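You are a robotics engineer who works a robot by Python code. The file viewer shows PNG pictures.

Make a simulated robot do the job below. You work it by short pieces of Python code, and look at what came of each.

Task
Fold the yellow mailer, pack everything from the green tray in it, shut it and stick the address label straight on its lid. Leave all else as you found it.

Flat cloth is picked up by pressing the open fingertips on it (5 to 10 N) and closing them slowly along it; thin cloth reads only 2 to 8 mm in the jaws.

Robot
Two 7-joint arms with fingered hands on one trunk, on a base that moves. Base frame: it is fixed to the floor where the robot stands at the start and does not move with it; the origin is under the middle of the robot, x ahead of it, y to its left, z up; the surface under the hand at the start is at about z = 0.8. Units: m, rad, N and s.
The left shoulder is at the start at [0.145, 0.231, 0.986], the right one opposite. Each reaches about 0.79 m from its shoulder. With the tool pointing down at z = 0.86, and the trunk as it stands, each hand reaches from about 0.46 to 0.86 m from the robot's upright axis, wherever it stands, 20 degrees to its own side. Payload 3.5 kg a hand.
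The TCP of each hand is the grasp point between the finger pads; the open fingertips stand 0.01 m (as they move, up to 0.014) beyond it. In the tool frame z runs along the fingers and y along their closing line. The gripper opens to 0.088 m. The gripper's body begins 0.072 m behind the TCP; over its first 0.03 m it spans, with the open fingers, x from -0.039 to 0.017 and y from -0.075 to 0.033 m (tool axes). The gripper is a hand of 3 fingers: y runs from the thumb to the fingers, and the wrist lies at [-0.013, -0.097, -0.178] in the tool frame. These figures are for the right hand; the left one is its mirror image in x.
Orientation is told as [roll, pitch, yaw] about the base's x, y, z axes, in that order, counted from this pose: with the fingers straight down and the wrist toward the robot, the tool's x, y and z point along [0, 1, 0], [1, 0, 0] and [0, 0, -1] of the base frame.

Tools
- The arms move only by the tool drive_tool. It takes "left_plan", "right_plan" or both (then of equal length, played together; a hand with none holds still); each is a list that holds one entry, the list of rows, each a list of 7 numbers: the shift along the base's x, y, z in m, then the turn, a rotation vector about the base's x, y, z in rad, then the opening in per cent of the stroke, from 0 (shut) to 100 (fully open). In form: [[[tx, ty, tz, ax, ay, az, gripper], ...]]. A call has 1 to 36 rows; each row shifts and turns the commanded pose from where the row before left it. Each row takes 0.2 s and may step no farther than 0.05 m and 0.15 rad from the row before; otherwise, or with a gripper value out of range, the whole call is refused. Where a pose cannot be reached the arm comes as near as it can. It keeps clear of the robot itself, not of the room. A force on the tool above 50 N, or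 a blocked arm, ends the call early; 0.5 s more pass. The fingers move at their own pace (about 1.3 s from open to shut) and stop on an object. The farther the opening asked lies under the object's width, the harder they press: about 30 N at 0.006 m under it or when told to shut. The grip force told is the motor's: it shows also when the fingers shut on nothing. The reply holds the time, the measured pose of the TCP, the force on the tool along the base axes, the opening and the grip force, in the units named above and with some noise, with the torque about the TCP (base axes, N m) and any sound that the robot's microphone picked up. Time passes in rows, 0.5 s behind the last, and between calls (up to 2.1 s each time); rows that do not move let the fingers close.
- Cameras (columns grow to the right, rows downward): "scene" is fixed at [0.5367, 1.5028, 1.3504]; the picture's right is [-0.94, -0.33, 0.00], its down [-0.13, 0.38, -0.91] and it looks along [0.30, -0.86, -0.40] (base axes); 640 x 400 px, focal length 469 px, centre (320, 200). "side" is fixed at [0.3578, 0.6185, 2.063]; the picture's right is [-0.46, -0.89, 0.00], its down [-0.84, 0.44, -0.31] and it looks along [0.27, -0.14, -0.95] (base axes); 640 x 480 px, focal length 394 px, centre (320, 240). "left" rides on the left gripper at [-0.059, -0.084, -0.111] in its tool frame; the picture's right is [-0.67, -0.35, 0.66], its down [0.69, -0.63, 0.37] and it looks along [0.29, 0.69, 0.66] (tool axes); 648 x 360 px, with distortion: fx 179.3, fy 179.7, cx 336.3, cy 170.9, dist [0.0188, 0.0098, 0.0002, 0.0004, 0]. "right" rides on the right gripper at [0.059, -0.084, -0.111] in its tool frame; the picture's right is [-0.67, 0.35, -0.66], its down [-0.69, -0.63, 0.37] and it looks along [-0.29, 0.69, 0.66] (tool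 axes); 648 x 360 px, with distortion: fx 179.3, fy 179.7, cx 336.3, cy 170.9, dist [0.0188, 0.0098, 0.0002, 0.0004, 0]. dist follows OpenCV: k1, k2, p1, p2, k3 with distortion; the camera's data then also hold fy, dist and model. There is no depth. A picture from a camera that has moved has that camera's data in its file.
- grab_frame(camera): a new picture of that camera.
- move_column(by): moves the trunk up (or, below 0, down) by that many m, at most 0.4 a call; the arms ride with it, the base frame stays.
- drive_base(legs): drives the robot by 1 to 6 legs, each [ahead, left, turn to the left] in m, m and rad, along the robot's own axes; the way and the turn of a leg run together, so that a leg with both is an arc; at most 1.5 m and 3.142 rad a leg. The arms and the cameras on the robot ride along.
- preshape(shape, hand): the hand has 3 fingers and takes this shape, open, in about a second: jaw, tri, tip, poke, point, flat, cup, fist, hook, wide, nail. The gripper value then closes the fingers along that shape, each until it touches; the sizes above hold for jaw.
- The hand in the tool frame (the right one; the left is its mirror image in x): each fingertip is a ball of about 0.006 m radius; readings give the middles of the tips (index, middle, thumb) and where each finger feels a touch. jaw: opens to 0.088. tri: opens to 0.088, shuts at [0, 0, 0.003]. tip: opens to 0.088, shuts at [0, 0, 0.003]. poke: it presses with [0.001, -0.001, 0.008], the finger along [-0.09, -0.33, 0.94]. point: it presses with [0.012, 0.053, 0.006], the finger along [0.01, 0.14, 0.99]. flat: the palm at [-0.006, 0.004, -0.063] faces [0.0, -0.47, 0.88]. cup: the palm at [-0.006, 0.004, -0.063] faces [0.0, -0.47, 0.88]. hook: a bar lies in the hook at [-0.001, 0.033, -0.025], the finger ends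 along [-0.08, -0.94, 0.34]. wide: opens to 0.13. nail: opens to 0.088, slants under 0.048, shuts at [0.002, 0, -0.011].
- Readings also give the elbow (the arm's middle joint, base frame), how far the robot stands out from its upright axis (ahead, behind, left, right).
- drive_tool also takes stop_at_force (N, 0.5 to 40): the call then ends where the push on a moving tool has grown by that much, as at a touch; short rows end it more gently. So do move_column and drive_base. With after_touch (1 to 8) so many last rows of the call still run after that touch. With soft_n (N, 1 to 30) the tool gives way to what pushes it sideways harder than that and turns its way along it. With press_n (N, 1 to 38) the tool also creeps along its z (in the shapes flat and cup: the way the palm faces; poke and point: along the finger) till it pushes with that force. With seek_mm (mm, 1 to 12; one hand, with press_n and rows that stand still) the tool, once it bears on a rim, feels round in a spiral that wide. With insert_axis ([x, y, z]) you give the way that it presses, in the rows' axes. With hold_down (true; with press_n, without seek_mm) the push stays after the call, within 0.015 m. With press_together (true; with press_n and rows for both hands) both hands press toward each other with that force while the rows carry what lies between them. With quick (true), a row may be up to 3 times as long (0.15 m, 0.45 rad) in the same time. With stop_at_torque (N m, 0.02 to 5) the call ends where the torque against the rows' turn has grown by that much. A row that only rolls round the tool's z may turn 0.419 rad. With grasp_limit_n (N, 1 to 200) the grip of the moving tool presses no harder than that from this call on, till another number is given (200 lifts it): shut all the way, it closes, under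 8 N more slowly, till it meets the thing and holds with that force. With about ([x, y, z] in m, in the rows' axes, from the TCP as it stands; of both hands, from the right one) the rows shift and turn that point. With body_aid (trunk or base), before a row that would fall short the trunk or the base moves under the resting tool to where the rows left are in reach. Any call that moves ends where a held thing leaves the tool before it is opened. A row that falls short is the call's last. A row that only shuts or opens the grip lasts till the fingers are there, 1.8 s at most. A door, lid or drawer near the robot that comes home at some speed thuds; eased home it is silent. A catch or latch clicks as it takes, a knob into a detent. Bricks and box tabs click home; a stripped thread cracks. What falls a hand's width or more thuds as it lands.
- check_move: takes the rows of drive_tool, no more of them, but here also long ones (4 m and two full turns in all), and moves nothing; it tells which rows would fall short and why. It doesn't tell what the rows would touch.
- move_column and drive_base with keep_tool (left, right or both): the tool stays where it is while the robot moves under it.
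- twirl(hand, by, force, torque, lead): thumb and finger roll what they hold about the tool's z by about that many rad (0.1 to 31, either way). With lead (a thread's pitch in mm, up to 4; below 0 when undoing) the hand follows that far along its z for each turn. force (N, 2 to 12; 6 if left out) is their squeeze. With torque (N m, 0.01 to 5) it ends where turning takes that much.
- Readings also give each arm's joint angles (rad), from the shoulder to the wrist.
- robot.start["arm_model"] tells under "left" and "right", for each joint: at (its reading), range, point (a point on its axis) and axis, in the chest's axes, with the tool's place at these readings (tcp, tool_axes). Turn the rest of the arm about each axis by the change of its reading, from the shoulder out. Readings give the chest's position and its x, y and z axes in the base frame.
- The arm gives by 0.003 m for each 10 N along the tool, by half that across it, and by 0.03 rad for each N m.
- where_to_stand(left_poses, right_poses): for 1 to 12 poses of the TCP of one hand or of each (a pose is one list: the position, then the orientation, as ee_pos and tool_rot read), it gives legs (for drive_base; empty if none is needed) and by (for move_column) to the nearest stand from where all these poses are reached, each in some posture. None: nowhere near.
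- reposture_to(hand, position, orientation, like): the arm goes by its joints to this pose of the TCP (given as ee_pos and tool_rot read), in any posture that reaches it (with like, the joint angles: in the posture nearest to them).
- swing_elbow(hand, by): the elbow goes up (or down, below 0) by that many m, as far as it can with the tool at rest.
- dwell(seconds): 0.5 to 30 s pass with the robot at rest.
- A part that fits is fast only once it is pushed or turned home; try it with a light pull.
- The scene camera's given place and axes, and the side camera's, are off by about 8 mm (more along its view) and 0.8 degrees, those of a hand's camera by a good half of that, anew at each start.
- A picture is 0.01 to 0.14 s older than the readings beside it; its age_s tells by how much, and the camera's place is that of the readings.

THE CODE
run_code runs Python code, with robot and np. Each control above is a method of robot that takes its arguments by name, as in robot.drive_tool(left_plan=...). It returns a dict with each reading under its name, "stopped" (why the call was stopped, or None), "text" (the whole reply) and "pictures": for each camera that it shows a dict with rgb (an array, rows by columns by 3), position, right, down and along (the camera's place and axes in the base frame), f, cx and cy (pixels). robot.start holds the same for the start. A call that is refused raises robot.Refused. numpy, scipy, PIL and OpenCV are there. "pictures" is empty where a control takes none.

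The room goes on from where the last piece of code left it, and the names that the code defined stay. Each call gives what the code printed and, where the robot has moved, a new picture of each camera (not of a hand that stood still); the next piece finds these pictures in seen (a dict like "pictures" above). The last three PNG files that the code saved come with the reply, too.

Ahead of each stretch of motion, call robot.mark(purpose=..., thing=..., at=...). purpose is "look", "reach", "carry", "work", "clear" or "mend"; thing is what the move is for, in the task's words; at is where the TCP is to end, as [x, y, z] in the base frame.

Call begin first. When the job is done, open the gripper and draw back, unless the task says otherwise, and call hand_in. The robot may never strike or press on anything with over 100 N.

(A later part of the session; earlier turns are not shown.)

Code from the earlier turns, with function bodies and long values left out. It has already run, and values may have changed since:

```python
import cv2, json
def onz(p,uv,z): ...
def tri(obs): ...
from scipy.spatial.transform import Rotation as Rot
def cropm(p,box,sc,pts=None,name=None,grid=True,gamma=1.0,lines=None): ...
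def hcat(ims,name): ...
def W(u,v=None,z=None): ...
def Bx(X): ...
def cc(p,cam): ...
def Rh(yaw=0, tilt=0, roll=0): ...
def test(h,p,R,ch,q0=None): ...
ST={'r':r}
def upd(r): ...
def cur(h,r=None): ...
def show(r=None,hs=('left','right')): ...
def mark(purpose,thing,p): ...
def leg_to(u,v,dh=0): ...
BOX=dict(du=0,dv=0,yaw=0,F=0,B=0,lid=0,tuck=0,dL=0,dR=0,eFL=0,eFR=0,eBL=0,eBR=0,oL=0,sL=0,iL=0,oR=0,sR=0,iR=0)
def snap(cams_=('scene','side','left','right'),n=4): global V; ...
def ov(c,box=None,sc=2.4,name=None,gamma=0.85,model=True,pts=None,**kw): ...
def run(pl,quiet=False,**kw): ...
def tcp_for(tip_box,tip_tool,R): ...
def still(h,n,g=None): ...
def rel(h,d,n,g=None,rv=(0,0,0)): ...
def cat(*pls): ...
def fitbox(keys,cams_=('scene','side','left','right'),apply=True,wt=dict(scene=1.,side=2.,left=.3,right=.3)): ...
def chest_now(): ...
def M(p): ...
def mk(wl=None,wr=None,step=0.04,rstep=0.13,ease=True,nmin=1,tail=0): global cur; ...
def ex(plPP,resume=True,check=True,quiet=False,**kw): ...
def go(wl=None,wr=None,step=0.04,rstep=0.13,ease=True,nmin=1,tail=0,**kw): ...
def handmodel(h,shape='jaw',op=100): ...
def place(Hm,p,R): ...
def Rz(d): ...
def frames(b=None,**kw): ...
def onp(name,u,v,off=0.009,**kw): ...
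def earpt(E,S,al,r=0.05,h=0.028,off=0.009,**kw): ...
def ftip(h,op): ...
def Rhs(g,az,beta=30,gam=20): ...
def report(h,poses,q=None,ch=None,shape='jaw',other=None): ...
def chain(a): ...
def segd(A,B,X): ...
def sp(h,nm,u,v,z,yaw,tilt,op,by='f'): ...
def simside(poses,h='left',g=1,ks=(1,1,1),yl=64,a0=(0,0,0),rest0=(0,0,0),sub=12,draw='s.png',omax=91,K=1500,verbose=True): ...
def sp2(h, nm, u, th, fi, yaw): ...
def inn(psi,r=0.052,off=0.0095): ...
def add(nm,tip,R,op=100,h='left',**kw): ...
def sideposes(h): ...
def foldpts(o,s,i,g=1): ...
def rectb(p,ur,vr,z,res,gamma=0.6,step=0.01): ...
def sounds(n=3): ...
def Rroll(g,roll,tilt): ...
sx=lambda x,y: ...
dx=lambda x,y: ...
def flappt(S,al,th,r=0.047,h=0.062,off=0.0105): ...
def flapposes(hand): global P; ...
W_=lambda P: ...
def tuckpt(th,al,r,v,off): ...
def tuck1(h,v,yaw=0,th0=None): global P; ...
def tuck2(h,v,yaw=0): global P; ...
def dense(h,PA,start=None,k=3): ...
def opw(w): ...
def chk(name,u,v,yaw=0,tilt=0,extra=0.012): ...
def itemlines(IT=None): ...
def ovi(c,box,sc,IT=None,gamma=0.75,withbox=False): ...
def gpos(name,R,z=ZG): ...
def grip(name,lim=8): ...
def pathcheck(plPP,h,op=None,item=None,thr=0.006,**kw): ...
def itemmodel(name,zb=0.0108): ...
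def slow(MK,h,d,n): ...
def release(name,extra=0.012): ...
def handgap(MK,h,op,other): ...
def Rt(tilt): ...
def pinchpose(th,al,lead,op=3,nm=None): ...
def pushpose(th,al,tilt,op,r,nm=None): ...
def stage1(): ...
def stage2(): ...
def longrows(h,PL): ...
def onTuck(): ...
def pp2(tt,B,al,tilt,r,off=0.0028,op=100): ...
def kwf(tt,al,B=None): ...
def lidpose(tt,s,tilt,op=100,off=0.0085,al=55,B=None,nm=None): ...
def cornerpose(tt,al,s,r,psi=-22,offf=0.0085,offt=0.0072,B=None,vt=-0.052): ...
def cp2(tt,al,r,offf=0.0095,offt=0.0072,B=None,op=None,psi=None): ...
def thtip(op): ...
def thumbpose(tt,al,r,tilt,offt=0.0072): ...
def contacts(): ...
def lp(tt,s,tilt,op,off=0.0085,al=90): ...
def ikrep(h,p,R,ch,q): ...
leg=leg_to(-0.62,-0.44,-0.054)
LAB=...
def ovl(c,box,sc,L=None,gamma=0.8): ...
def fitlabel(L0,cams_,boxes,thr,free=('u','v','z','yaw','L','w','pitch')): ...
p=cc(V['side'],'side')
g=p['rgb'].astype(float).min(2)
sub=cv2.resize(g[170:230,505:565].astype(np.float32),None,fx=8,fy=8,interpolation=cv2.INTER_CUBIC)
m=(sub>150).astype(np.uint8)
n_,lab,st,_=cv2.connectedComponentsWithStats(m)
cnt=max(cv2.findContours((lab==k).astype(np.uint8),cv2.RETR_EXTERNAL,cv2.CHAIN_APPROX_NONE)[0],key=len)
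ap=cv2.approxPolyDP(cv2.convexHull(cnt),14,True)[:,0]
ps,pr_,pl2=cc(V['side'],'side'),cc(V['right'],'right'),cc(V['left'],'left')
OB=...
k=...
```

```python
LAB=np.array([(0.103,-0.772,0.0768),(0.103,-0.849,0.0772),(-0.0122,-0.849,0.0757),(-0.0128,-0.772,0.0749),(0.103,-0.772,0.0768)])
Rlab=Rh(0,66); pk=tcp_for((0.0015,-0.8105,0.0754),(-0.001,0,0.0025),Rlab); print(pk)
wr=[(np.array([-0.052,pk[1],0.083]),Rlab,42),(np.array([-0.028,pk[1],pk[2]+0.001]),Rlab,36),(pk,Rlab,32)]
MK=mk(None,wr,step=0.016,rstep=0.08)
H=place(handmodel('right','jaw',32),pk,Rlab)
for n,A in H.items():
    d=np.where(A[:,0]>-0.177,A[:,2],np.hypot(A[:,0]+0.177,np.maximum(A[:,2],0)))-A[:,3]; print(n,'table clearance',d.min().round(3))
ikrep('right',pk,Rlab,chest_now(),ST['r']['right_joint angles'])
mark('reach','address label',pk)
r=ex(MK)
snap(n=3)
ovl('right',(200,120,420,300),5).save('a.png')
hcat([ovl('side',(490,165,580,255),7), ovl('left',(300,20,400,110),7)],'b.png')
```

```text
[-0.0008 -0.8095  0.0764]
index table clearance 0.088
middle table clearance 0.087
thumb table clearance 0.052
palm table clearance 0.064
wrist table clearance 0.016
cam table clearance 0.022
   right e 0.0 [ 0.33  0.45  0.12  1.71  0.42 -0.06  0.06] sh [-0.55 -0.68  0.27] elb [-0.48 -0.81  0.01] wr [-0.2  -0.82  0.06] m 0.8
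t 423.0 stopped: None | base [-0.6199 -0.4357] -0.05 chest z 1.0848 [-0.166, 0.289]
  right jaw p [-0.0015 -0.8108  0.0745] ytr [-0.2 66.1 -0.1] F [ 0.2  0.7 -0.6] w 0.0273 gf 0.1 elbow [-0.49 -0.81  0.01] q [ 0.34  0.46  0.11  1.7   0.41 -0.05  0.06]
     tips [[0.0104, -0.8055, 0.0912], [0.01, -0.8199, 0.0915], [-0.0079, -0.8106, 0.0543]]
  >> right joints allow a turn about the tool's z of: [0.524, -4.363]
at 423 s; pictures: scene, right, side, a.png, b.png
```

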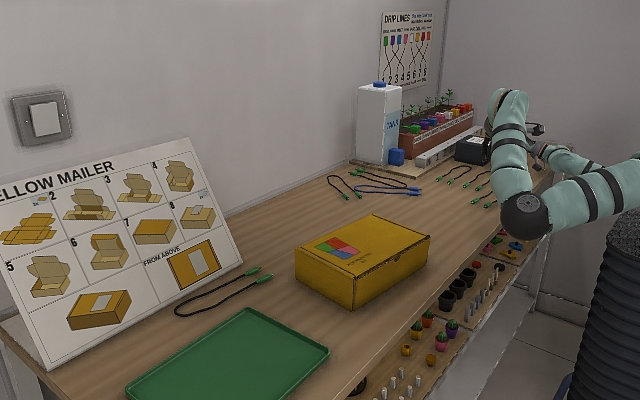

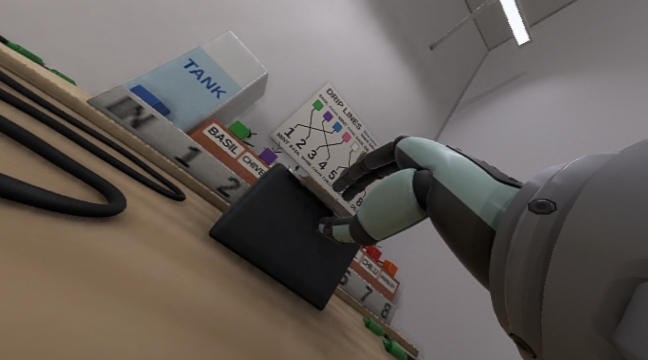

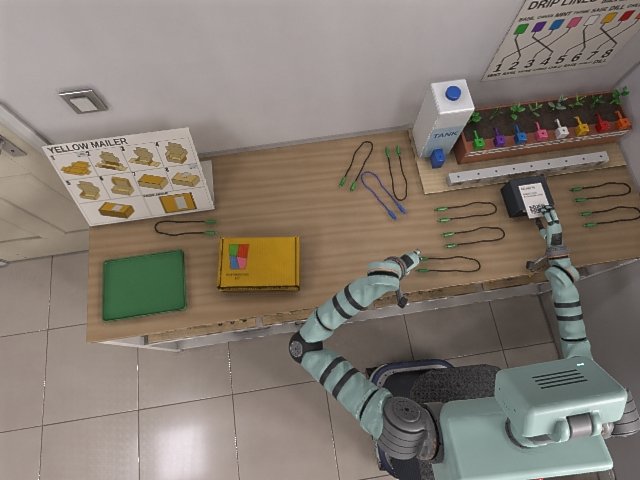

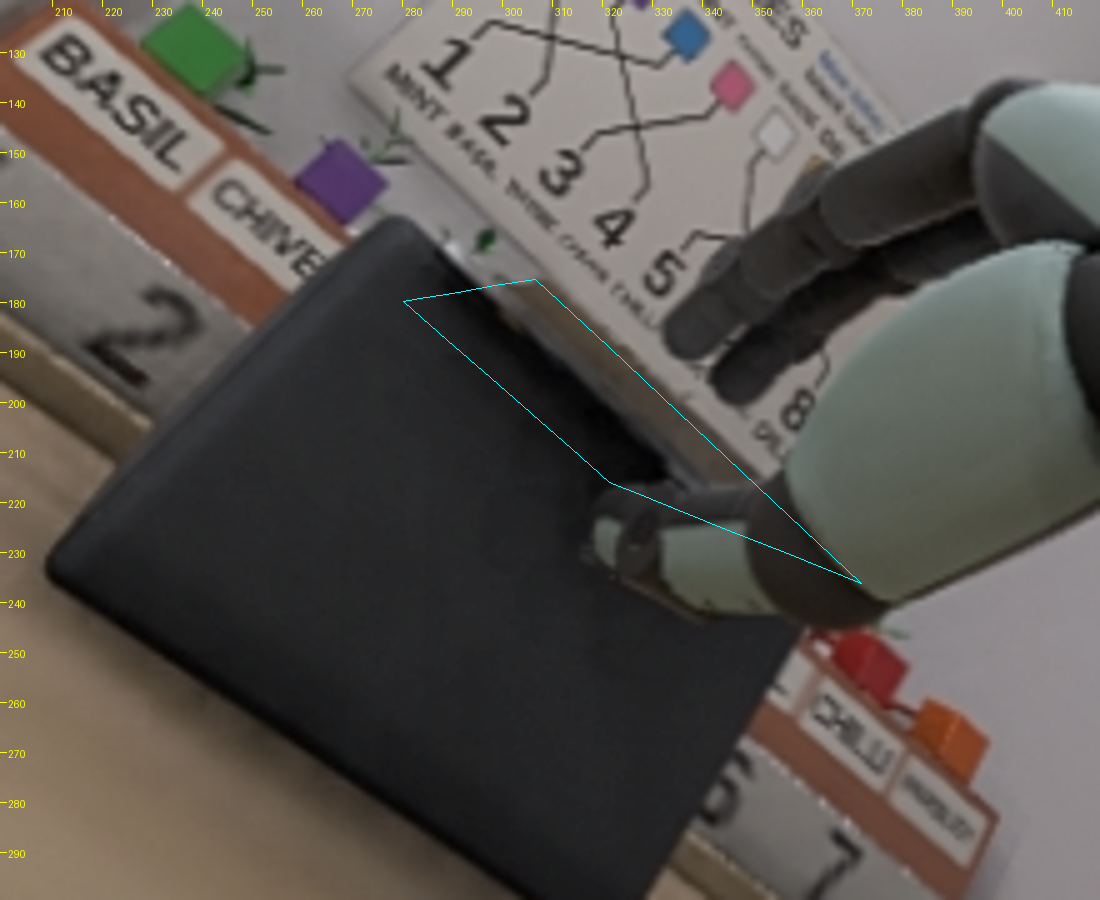

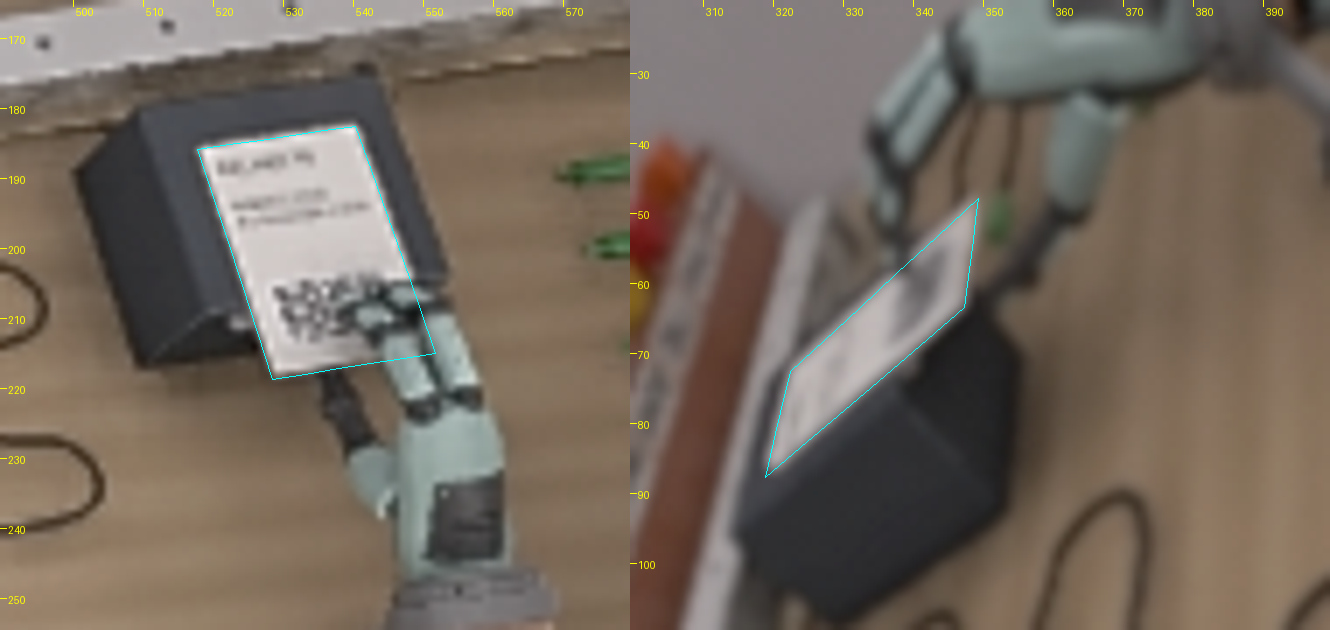

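```python
d=pk-cur('right')[0]; d[2]+=0.0003; print(d)
mark('reach','address label',pk)
r=run(cat(rel('right',d,1,0),still('right',3,0)),grasp_limit_n=18)
snap(n=3)
ovl('right',(250,140,400,260),6).save('a.png')
hcat([ovl('side',(490,165,580,255),7), ovl('left',(300,20,400,110),7)],'b.png')
print(r['text'])
```

```text
[0.0007 0.0013 0.0022]
t 424.2 stopped: None | base [-0.6199 -0.4357] -0.05 chest z 1.0849 [-0.166, 0.289]
  right jaw p [-0.0001 -0.8095  0.0783] ytr [-0.2 66.1 -0.1] F [ 0.8 -0.5  1.3] w 0.0 gf 3.0 elbow [-0.49 -0.81  0.01] q [ 0.34  0.45  0.11  1.71  0.41 -0.05  0.06]
     tips [[0.0055, -0.8043, 0.0804], [0.0047, -0.8181, 0.0799], [-0.0005, -0.8101, 0.0688]]
  >> left_mean force: [-0.04, -0.02, 0.3]
  >> right_mean force: [0.0, -0.31, 0.79]
  >> right_touch: [[0.0049, 0.0001, 0.006], [-0.0099, 0.0004, 0.0057], [0.0002, -0.0062, -0.0061]]
  >> right joints allow a turn about the tool's z of: [0.524, -4.363]
time_s: 424.2
left_ee_pos: [0.491, 0.2776, 0.9596]
left_tool_rot: [0.0, -0.098, -1.333]
left_contact_force: [0.0, -1.3, -0.1]
left_mean force: [-0.04, -0.02, 0.3]
left_wrist_torque: [-0.01, 0.02, -0.01]
left_gripper_width: 0.049
left_finger_force: 0.0
left_shape: jaw
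left_fingertips: [[-0.0055, 0.03, 0.0041], [0.01, 0.0298, 0.0028], [0.0002, -0.0302, 0.0028]]
left_joint angles: [0.981, 0.944, -0.332, 2.115, 1.838, -1.693, 0.639]
left_elbow: [0.4247, 0.6291, 0.9769]
right_ee_pos: [0.46, -0.2199, 0.8783]
right_tool_rot: [-0.003, -1.153, -0.321]
right_contact_force: [0.6, -0.7, 1.3]
right_mean force: [0.0, -0.31, 0.79]
right_wrist_torque: [0.0, -0.01, -0.01]
right_gripper_width: 0.0
right_finger_force: 3.0
right_shape: jaw
right_fingertips: [[0.0052, 0.0042, 0.0042], [-0.0086, 0.0034, 0.0038], [-0.0006, -0.0088, 0.0035]]
right_touch: [[0.0049, 0.0001, 0.006], [-0.0099, 0.0004, 0.0057], [0.0002, -0.0062, -0.0061]]
right_joint angles: [0.337, 0.454, 0.113, 1.709, 0.408, -0.052, 0.065]
right_elbow: [-0.0039, -0.0645, 0.809]
right joints allow a turn about the tool's z of: [0.524, -4.363]
trunk travel left (down, up): [-0.166, 0.289]
robot x, y, heading: [-0.0102, 0.3303, -0.371]
stands out: [0.65, 0.251, 0.513, 0.429]
chest position: [0.0274, 0.3164, 1.0849]
chest axes: [[0.9082, -0.3553, -0.2214], [0.3643, 0.9313, -0.0001], [0.2062, -0.0806, 0.9752]]
at 424 s; pictures: scene, right, side, a.png, b.png
```

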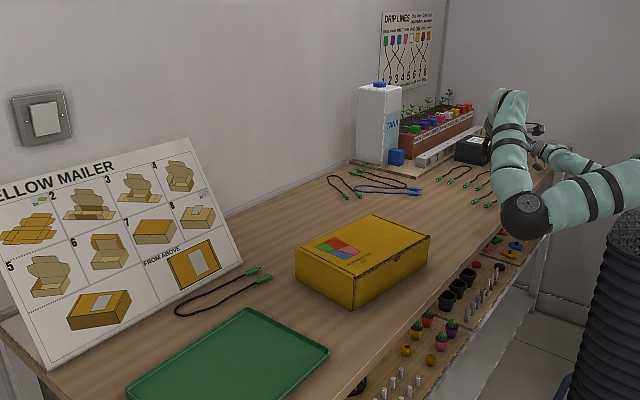

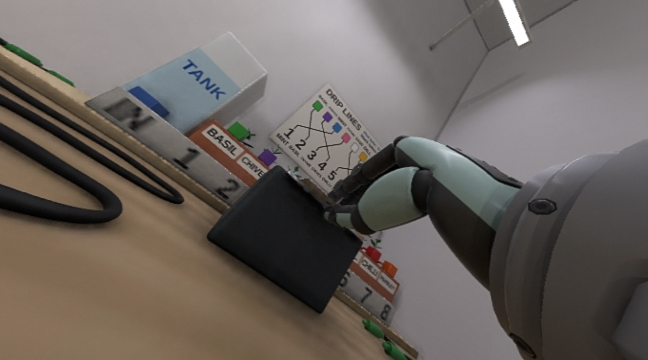

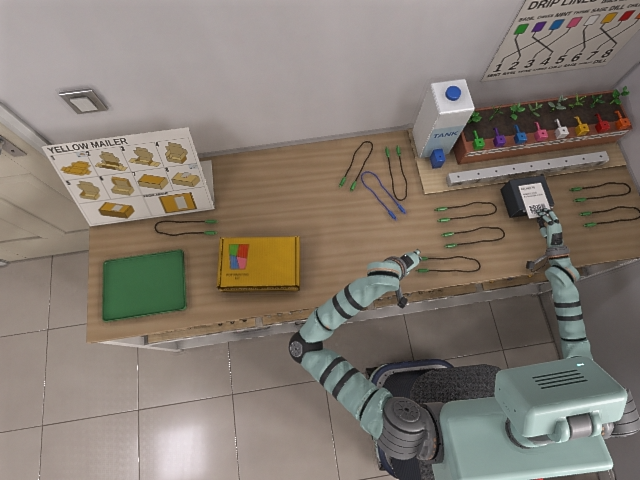

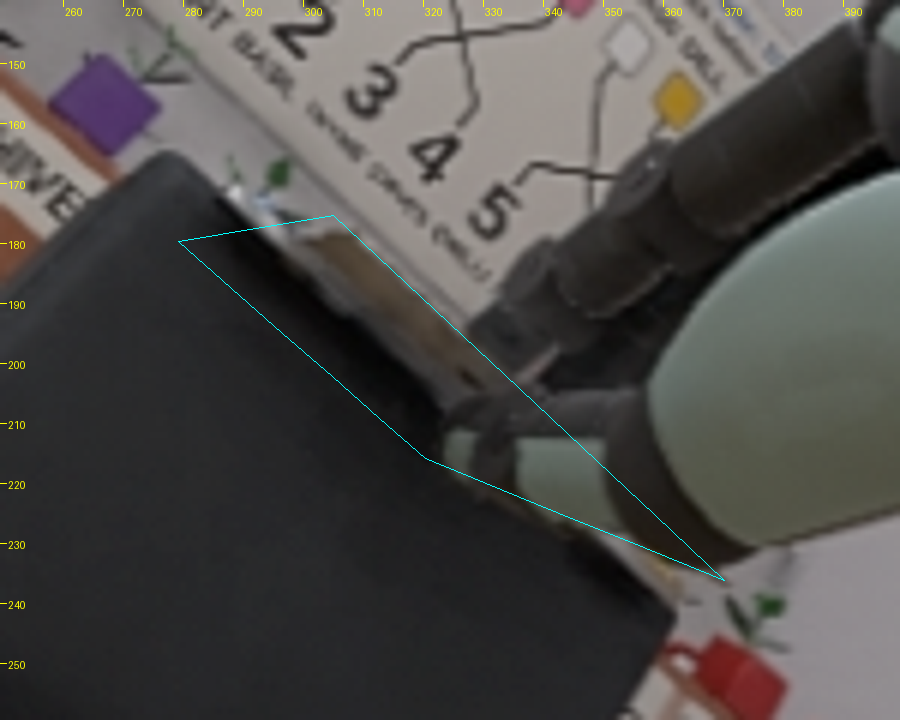

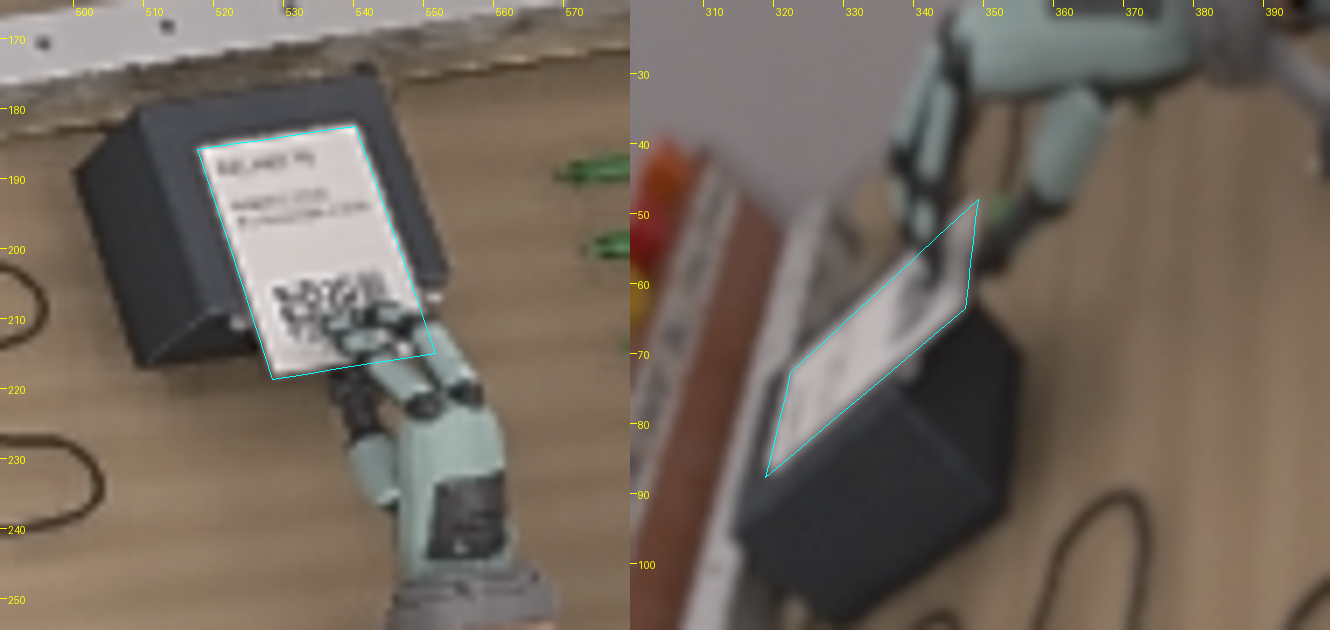

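```python
r=run(still('right',2,0),grasp_limit_n=18)
print(r['right_fingertips'],r['right_wrist_torque'])
snap(n=3)
ovl('right',(250,140,400,260),6).save('a.png')
hcat([ovl('side',(490,165,580,255),7), ovl('left',(300,20,400,110),7)],'b.png')
```

```text
t 424.7 stopped: None | base [-0.6198 -0.4358] -0.05 chest z 1.0849 [-0.166, 0.289]
  right jaw p [-0.0005 -0.8087  0.0785] ytr [-0.1 66.2 -0. ] F [ 2.2 -0.6  4.7] w 0.0 gf 18.5 elbow [-0.49 -0.81  0.01] q [ 0.34  0.45  0.12  1.7   0.41 -0.05  0.06]
     tips [[0.0045, -0.8021, 0.0795], [0.0042, -0.8173, 0.081], [-0.0006, -0.8075, 0.0721]]
  >> left_mean force: [-0.38, 0.06, -0.17]
  >> right_mean force: [0.72, -1.21, 2.57]
  >> right_touch: [[0.0071, 0.0004, 0.005], [-0.0066, 0.0014, 0.0076], [0.0009, -0.003, -0.0018]]
  >> right joints allow a turn about the tool's z of: [0.524, -4.363]
[[0.0066, 0.0029, 0.0042], [-0.0086, 0.0042, 0.0033], [0.0012, -0.0059, 0.0025]] [-0.04, -0.14, 0.03]
at 425 s; pictures: scene, side, a.png, b.png
```

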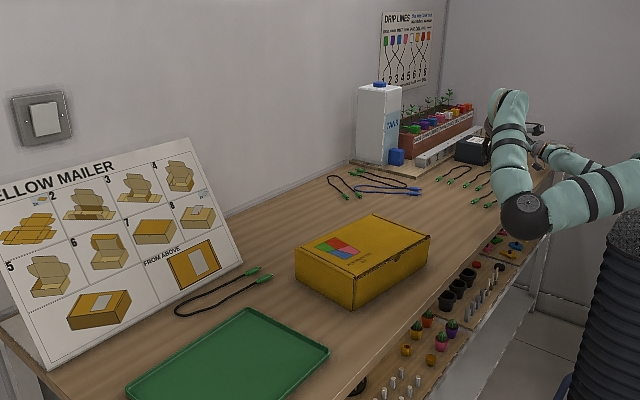

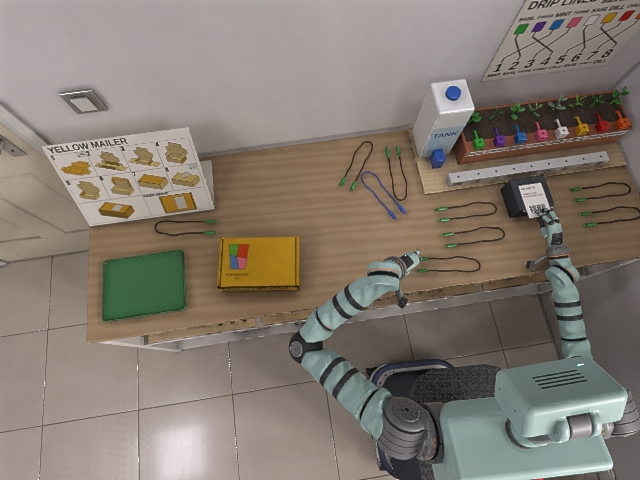

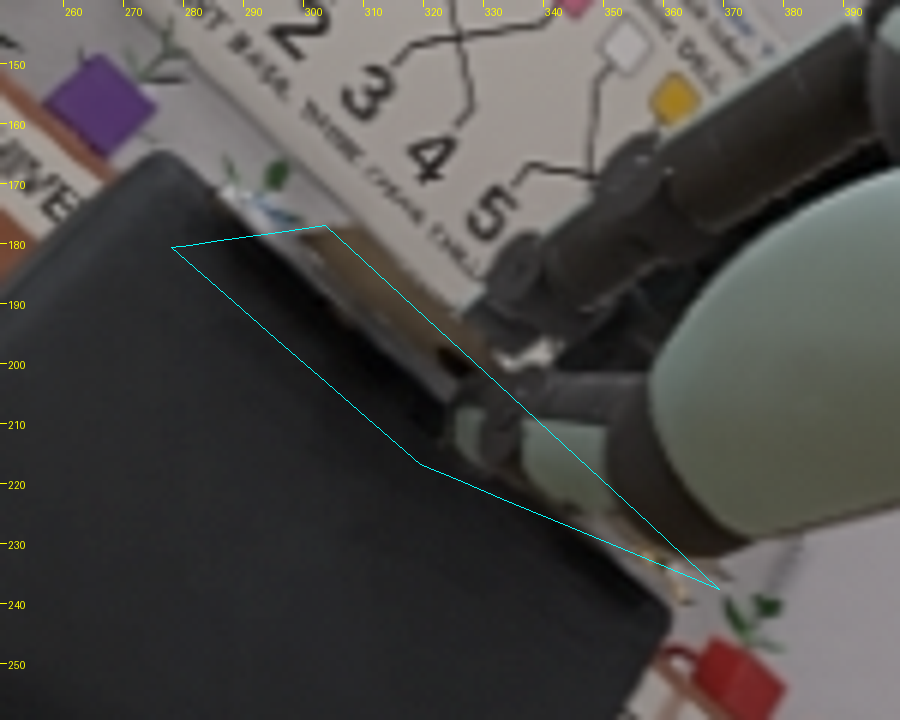

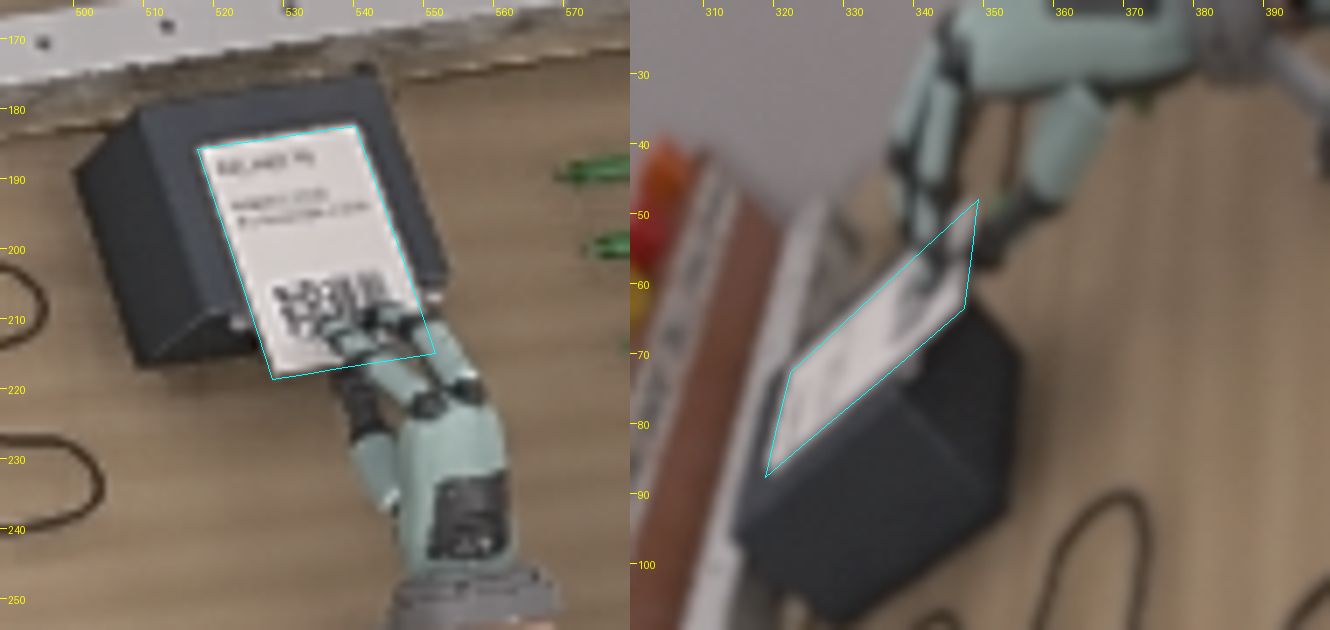

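```python
pr,Rr=cur('right')
mark('carry','address label',pr+[-0.03,0,0.06])
r=go(None,[(pr+[-0.004,0,0.014],Rh(0,67),0),(pr+[-0.016,0,0.040],Rh(0,72),0)],step=0.006,rstep=0.05,tail=2,stop_at_force=12)
print(r['right_fingertips'],r['right_wrist_torque'])
snap(n=3)
ovl('right',(200,120,420,300),5).save('a.png')
hcat([ovl('side',(490,165,580,255),7), ovl('left',(300,10,400,110),7)],'b.png')
```

```text
t 427.3 stopped: None | base [-0.6199 -0.4357] -0.05 chest z 1.0848 [-0.166, 0.289]
  right jaw p [-0.0141 -0.8079  0.118 ] ytr [ 0.1 71.7  0.2] F [-1.2 -0.1  1. ] w 0.0 gf 17.9 elbow [-0.5  -0.81  0.01] q [ 0.31  0.44  0.15  1.8   0.4  -0.03  0.06]
     tips [[-0.0114, -0.8025, 0.1189], [-0.0104, -0.8157, 0.1202], [-0.0145, -0.8079, 0.1136]]
  >> left_mean force: [-0.08, 0.31, 0.11]
  >> right_mean force: [-0.37, -0.06, -0.11]
  >> right_touch: [[0.0054, -0.0015, 0.0026], [-0.0092, -0.0008, 0.002], [0.0002, -0.0014, 0.0012]]
  >> right joints allow a turn about the tool's z of: [0.524, -4.189]
[[0.0054, 0.0017, 0.0023], [-0.0078, 0.0033, 0.0028], [0.0, -0.0043, 0.001]] [0.0, -0.01, -0.03]
at 427 s; pictures: scene, right, side, a.png, b.png
```

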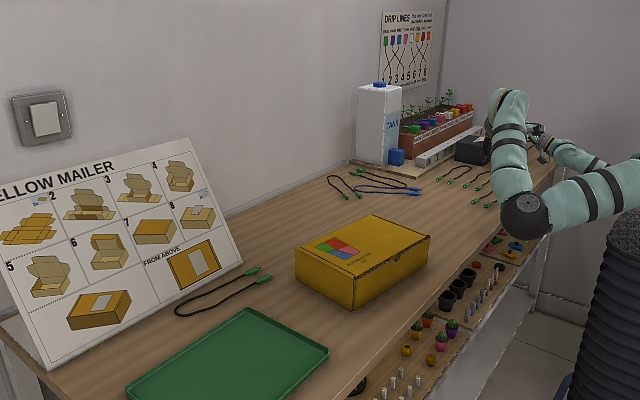

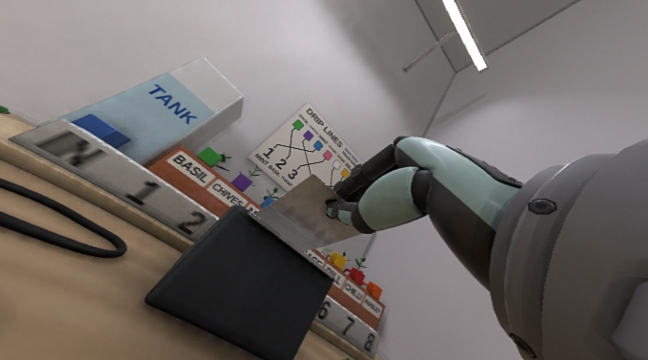

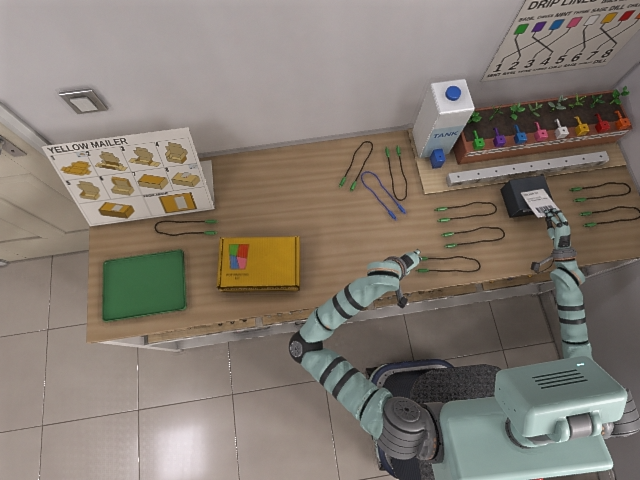

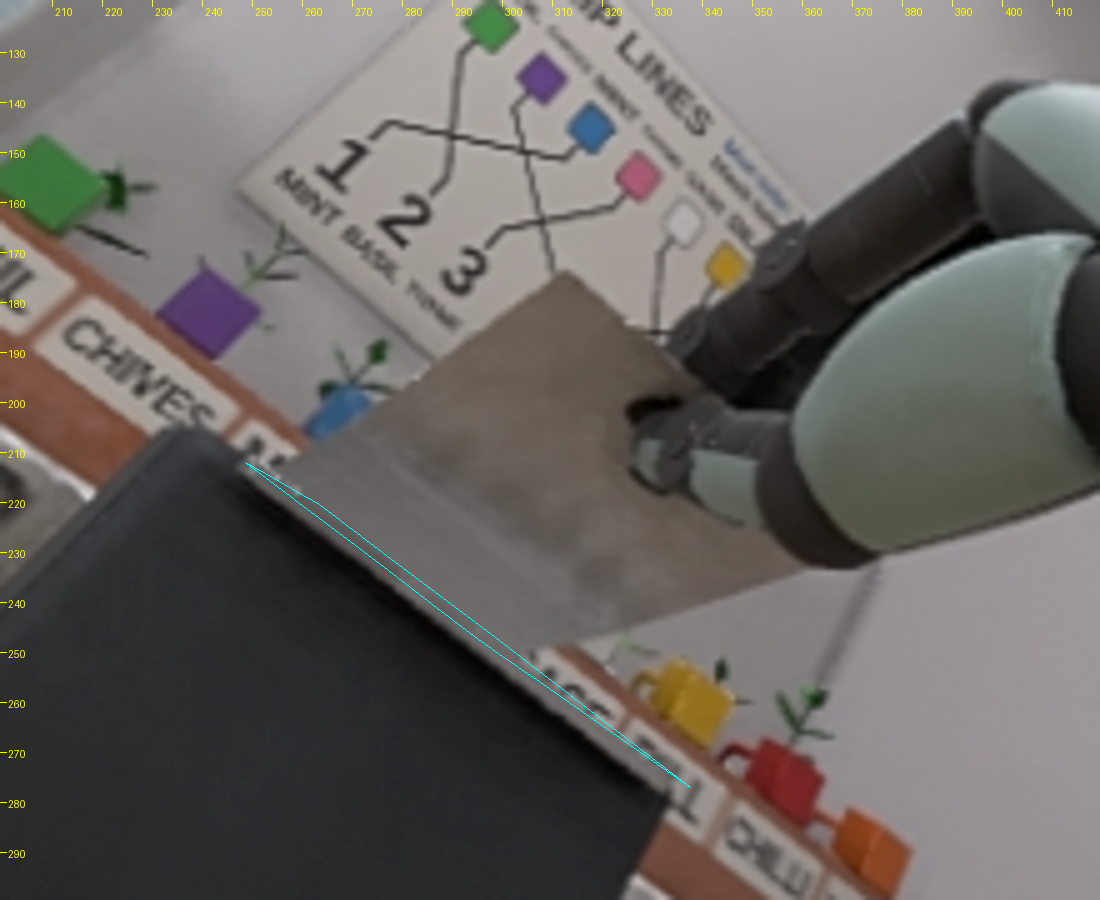

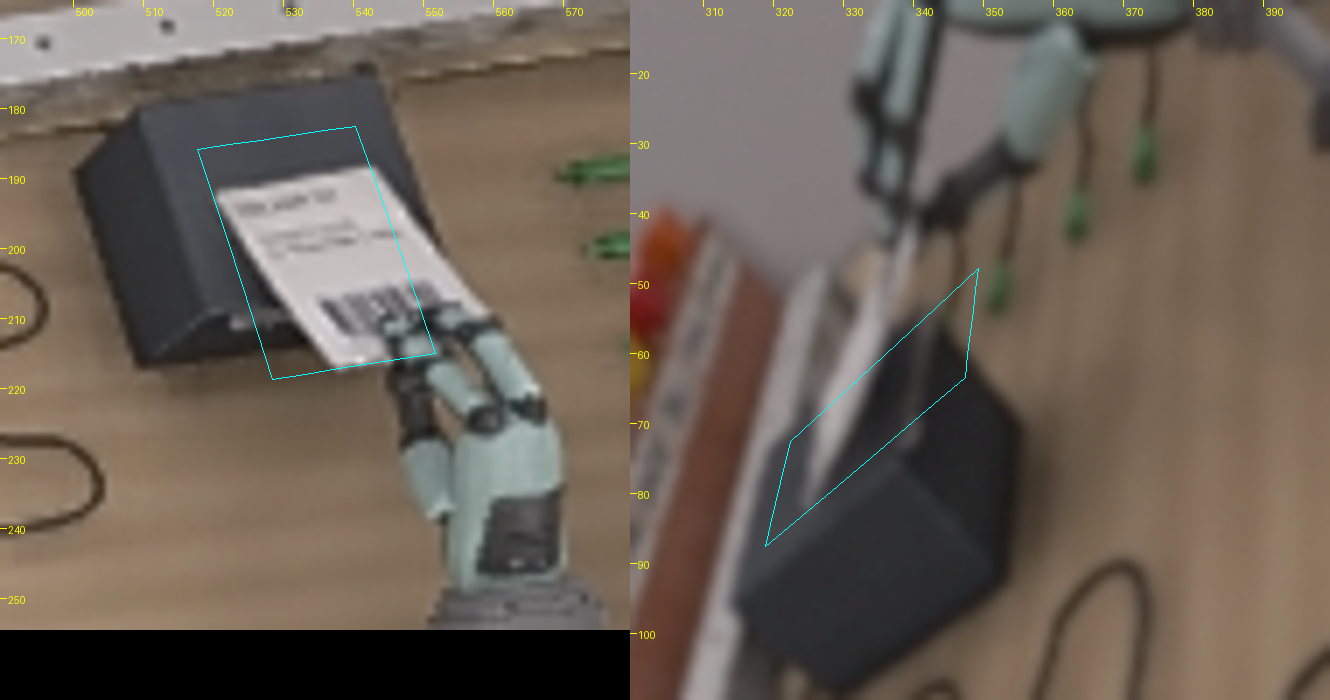

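```python
fitbox(['du','dv','yaw'],('scene','side'),apply=False)
# lid top edges from the two fixed cameras
ps=cc(V['side'],'side'); pc=cc(V['scene'],'scene')
hcat([ov('side',(210,228,308,298),9,model=False), ov('scene',(288,205,438,315),6,model=False)],'a.png')
b=Bx([*ST['r']['robot x, y, heading'][:2],0.8]); b[2]=0
for ub,vb in((-0.62,0.12),(-0.62,0.18),(-0.60,0.20),(-0.64,0.16)):
    sh=b-np.array([ub,vb,0]); Rp=Rz(-7.9)@Rh(0,72)
    wr=[(np.array([-0.045,-0.79,0.16]),Rh(0,75),0),(M((-0.043,-0.02,0.16))+sh,Rp,0),(M((-0.043,-0.02,0.098))+sh,Rp,0),(M((-0.10,-0.02,0.098))+sh,Rp,0)]
    MK=mk(None,wr,step=0.04); print(ub,vb,robot.check_move(right_plan=[MK[0]['right']])['text'][:260])
    q=ST['r']['right_joint angles']
    for p,R,g in MK[1]['right']: q,e,pts=test('right',p,R,chest_now(),np.array(q))
    print('   ',q.round(2),(pts[3]-sh).round(2))
```

```text
fit {'du': -0.0199, 'dv': 0.098, 'yaw': -8.1897} cost 2133 -> 1966
-0.62 0.12 every row is in reach
right fingertips at the last pose, as now bent (base frame): [[0.459, 0.146, 0.899], [0.453, 0.134, 0.9], [0.453, 0.143, 0.893]]
    [ 0.1  -0.24 -0.62  1.9  -1.75 -0.68  1.59] [-0.56 -0.03 -0.01]
-0.62 0.18 every row is in reach
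right fingertips at the last pose, as now bent (base frame): [[0.439, 0.089, 0.899], [0.434, 0.077, 0.9], [0.434, 0.086, 0.893]]
    [-0.01 -0.26 -0.46  2.04 -1.84 -0.41  1.56] [-0.59  0.03 -0.01]
-0.6 0.2 every row is in reach
right fingertips at the last pose, as now bent (base frame): [[0.414, 0.077, 0.9], [0.409, 0.065, 0.901], [0.409, 0.074, 0.893]]
    [-0.1  -0.25 -0.45  2.12 -1.89 -0.34  1.59] [-0.59  0.05 -0.01]
-0.64 0.16 every row is in reach
right fingertips at the last pose, as now bent (base frame): [[0.465, 0.102, 0.899], [0.459, 0.09, 0.9], [0.459, 0.099, 0.893]]
    [ 0.09 -0.26 -0.47  1.94 -1.78 -0.5   1.56] [-0.58  0.01 -0.01]
at 427 s; pictures: scene, side, a.png
```

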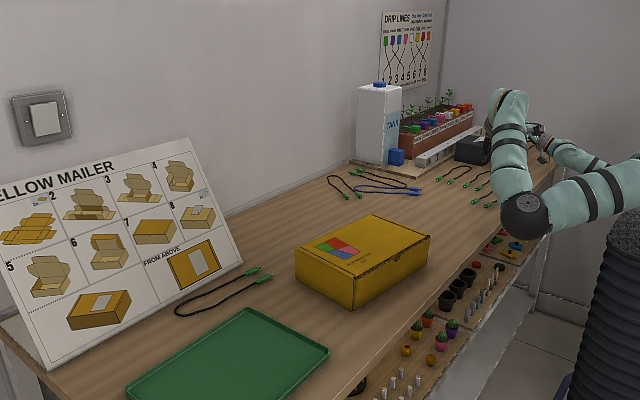

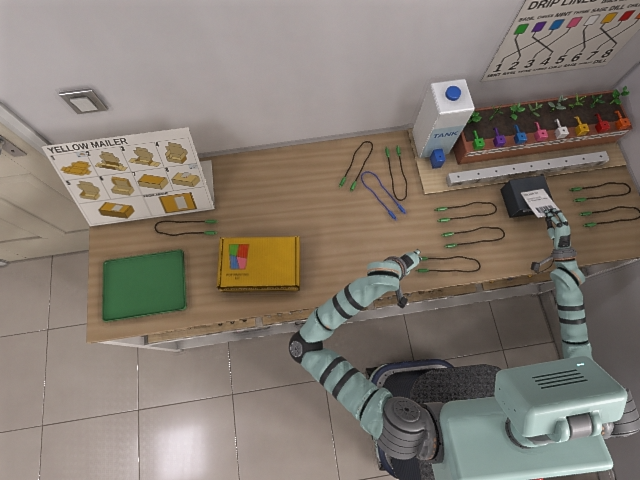

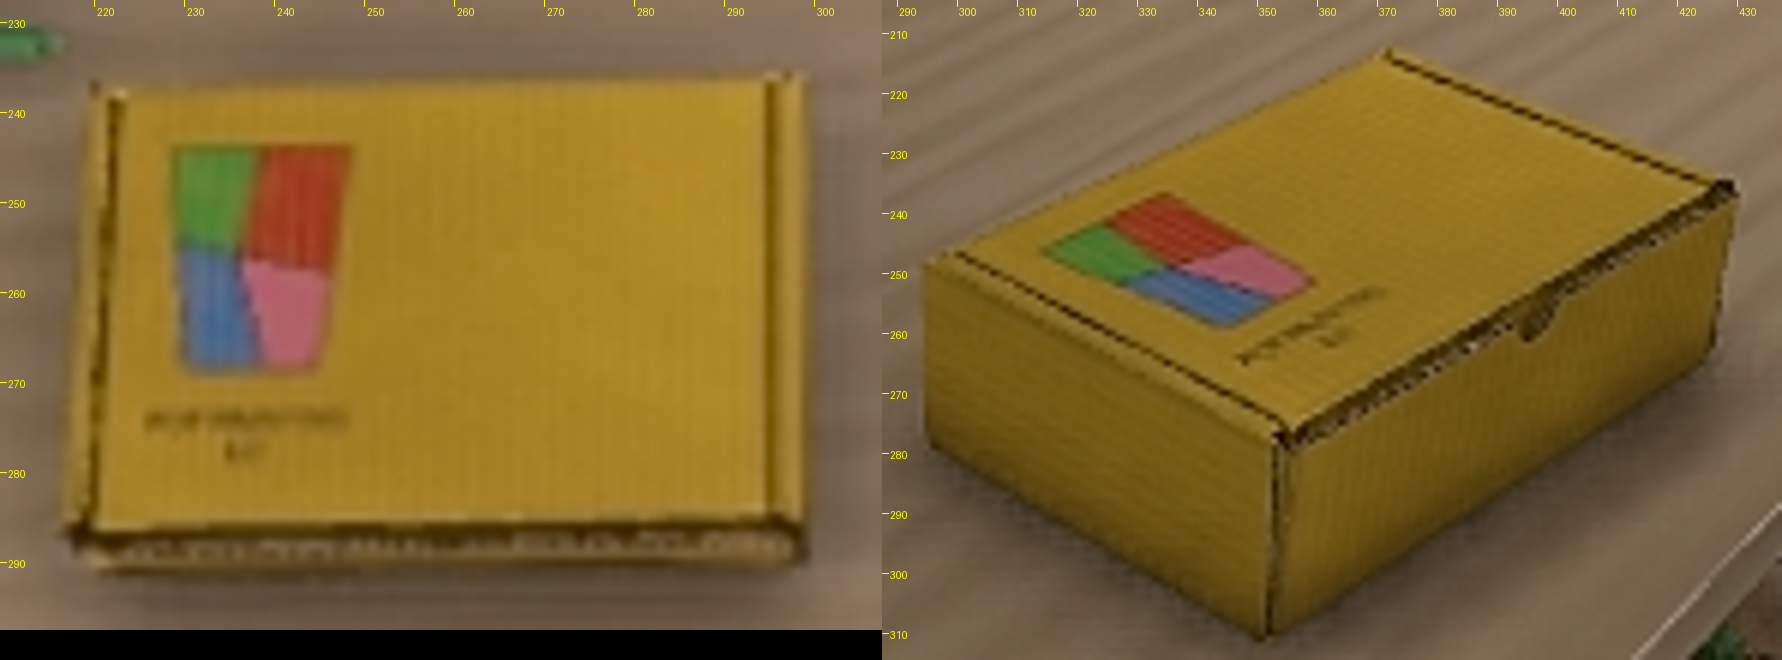

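```python
LS=np.array([Bx(onz(ps,np.array(uv),0.8785)) for uv in((222.5,237.7),(294.5,236.3),(294.5,284.7),(220.0,285.6))])
LC=np.array([Bx(onz(pc,np.array(uv),0.8785)) for uv in((300.5,245.6),(371.3,213.5),(425.0,235.3),(355.0,274.2))])
for L in (LS,LC):
    print(L.round(4).tolist(),'c',L.mean(0).round(4),'yaw from edges',[round(float(np.degrees(np.arctan2(d[1],d[0]))-o),2) for d,o in((L[0]-L[1],90),(L[3]-L[2],90),(L[0]-L[3],0),(L[1]-L[2],0))])
BOX.update(du=-0.0205,dv=0.097,yaw=-8.1)
UB,VB=-0.62,0.14; sh=b-np.array([UB,VB,0]); Rp=Rz(BOX['yaw'])@Rh(0,76)
pr,Rr=cur('right'); tgt=M((-0.045,-0.022,0.155))
wr=[(pr+[-0.015,0.01,0.030],Rh(0,75),0),(tgt+sh,Rp,0)]
mark('carry','address label',M((-0.043,-0.022,0.10)))
r=go(None,wr,step=0.035)
leg=leg_to(UB,VB,-0.050); print(leg)
r=upd(robot.drive_base(legs=[leg])); show()
snap(n=4)
hcat([ov('side',(200,205,330,310),7,model=False), ov('scene',(288,170,448,315),5.5,model=False)],'a.png')
ov('right',(150,100,450,330),4,'b.png',model=False); ov('left',(200,40,520,330),3.5,'c.png',model=False)
```

```text
[[0.0726, 0.1984, 0.0785], [0.0424, -0.0255, 0.0785], [-0.1104, -0.0049, 0.0785], [-0.0786, 0.2178, 0.0785]] c [-0.0185  0.0965  0.0785] yaw from edges [-7.69, -8.15, -7.31, -7.69]
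[[0.0699, 0.1974, 0.0785], [0.0384, -0.0262, 0.0785], [-0.1108, -0.0029, 0.0785], [-0.078, 0.2189, 0.0785]] c [-0.0201  0.0968  0.0785] yaw from edges [-8.03, -8.41, -8.29, -8.85]
t 431.8 stopped: None | base [-0.6199 -0.4357] -0.05 chest z 1.0837 [-0.166, 0.289]
  right jaw p [-0.0719 -0.4936  0.1538] ytr [-8.3 75.9 -0.2] F [ 0.9 -0.9  0.1] w 0.0 gf 17.9 elbow [-0.43 -0.69 -0.  ] q [ 0.55  0.14 -0.72  1.93 -1.09 -1.16  1.56]
     tips [[-0.0685, -0.4886, 0.1549], [-0.0695, -0.502, 0.1548], [-0.0714, -0.4929, 0.1484]]
  >> right_touch: [[0.0042, -0.0027, 0.0025], [-0.0081, -0.0006, 0.0023], [0.0011, -0.0027, 0.0016]]
  >> right joints allow a turn about the tool's z of: [0.524, -4.887]
[-0.028894170328579275, 0.5750139601552471, 0.0]
t 435.3 stopped: None | base [-0.618   0.1537] -0.059 chest z 1.0838 [-0.166, 0.289]
  left jaw p [-0.1225  0.2581  0.1603] ytr [-58.5   5.6   0.1] F [ 0.4 -0.1 -0.4] w 0.049 gf 0.0 elbow [-0.3   0.57  0.18] q [ 0.98  0.94 -0.33  2.12  1.84 -1.7   0.64]
     tips [[-0.1114, 0.2295, 0.1591], [-0.0983, 0.2378, 0.1604], [-0.1379, 0.2836, 0.1546]]
  right jaw p [-0.0673  0.0904  0.1537] ytr [-9.  75.9 -0.2] F [ 0.9 -0.1  0.5] w 0.0 gf 18.1 elbow [-0.43 -0.1   0.  ] q [ 0.55  0.14 -0.72  1.93 -1.09 -1.16  1.56]
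     tips [[-0.0638, 0.0953, 0.1548], [-0.0647, 0.0817, 0.1562], [-0.0667, 0.0911, 0.1483]]
  >> right_touch: [[0.0051, -0.0025, 0.0032], [-0.008, -0.0013, 0.0017], [0.0011, -0.0015, 0.0021]]
at 435 s; pictures: scene, right, left, side, a.png, b.png, c.png
```

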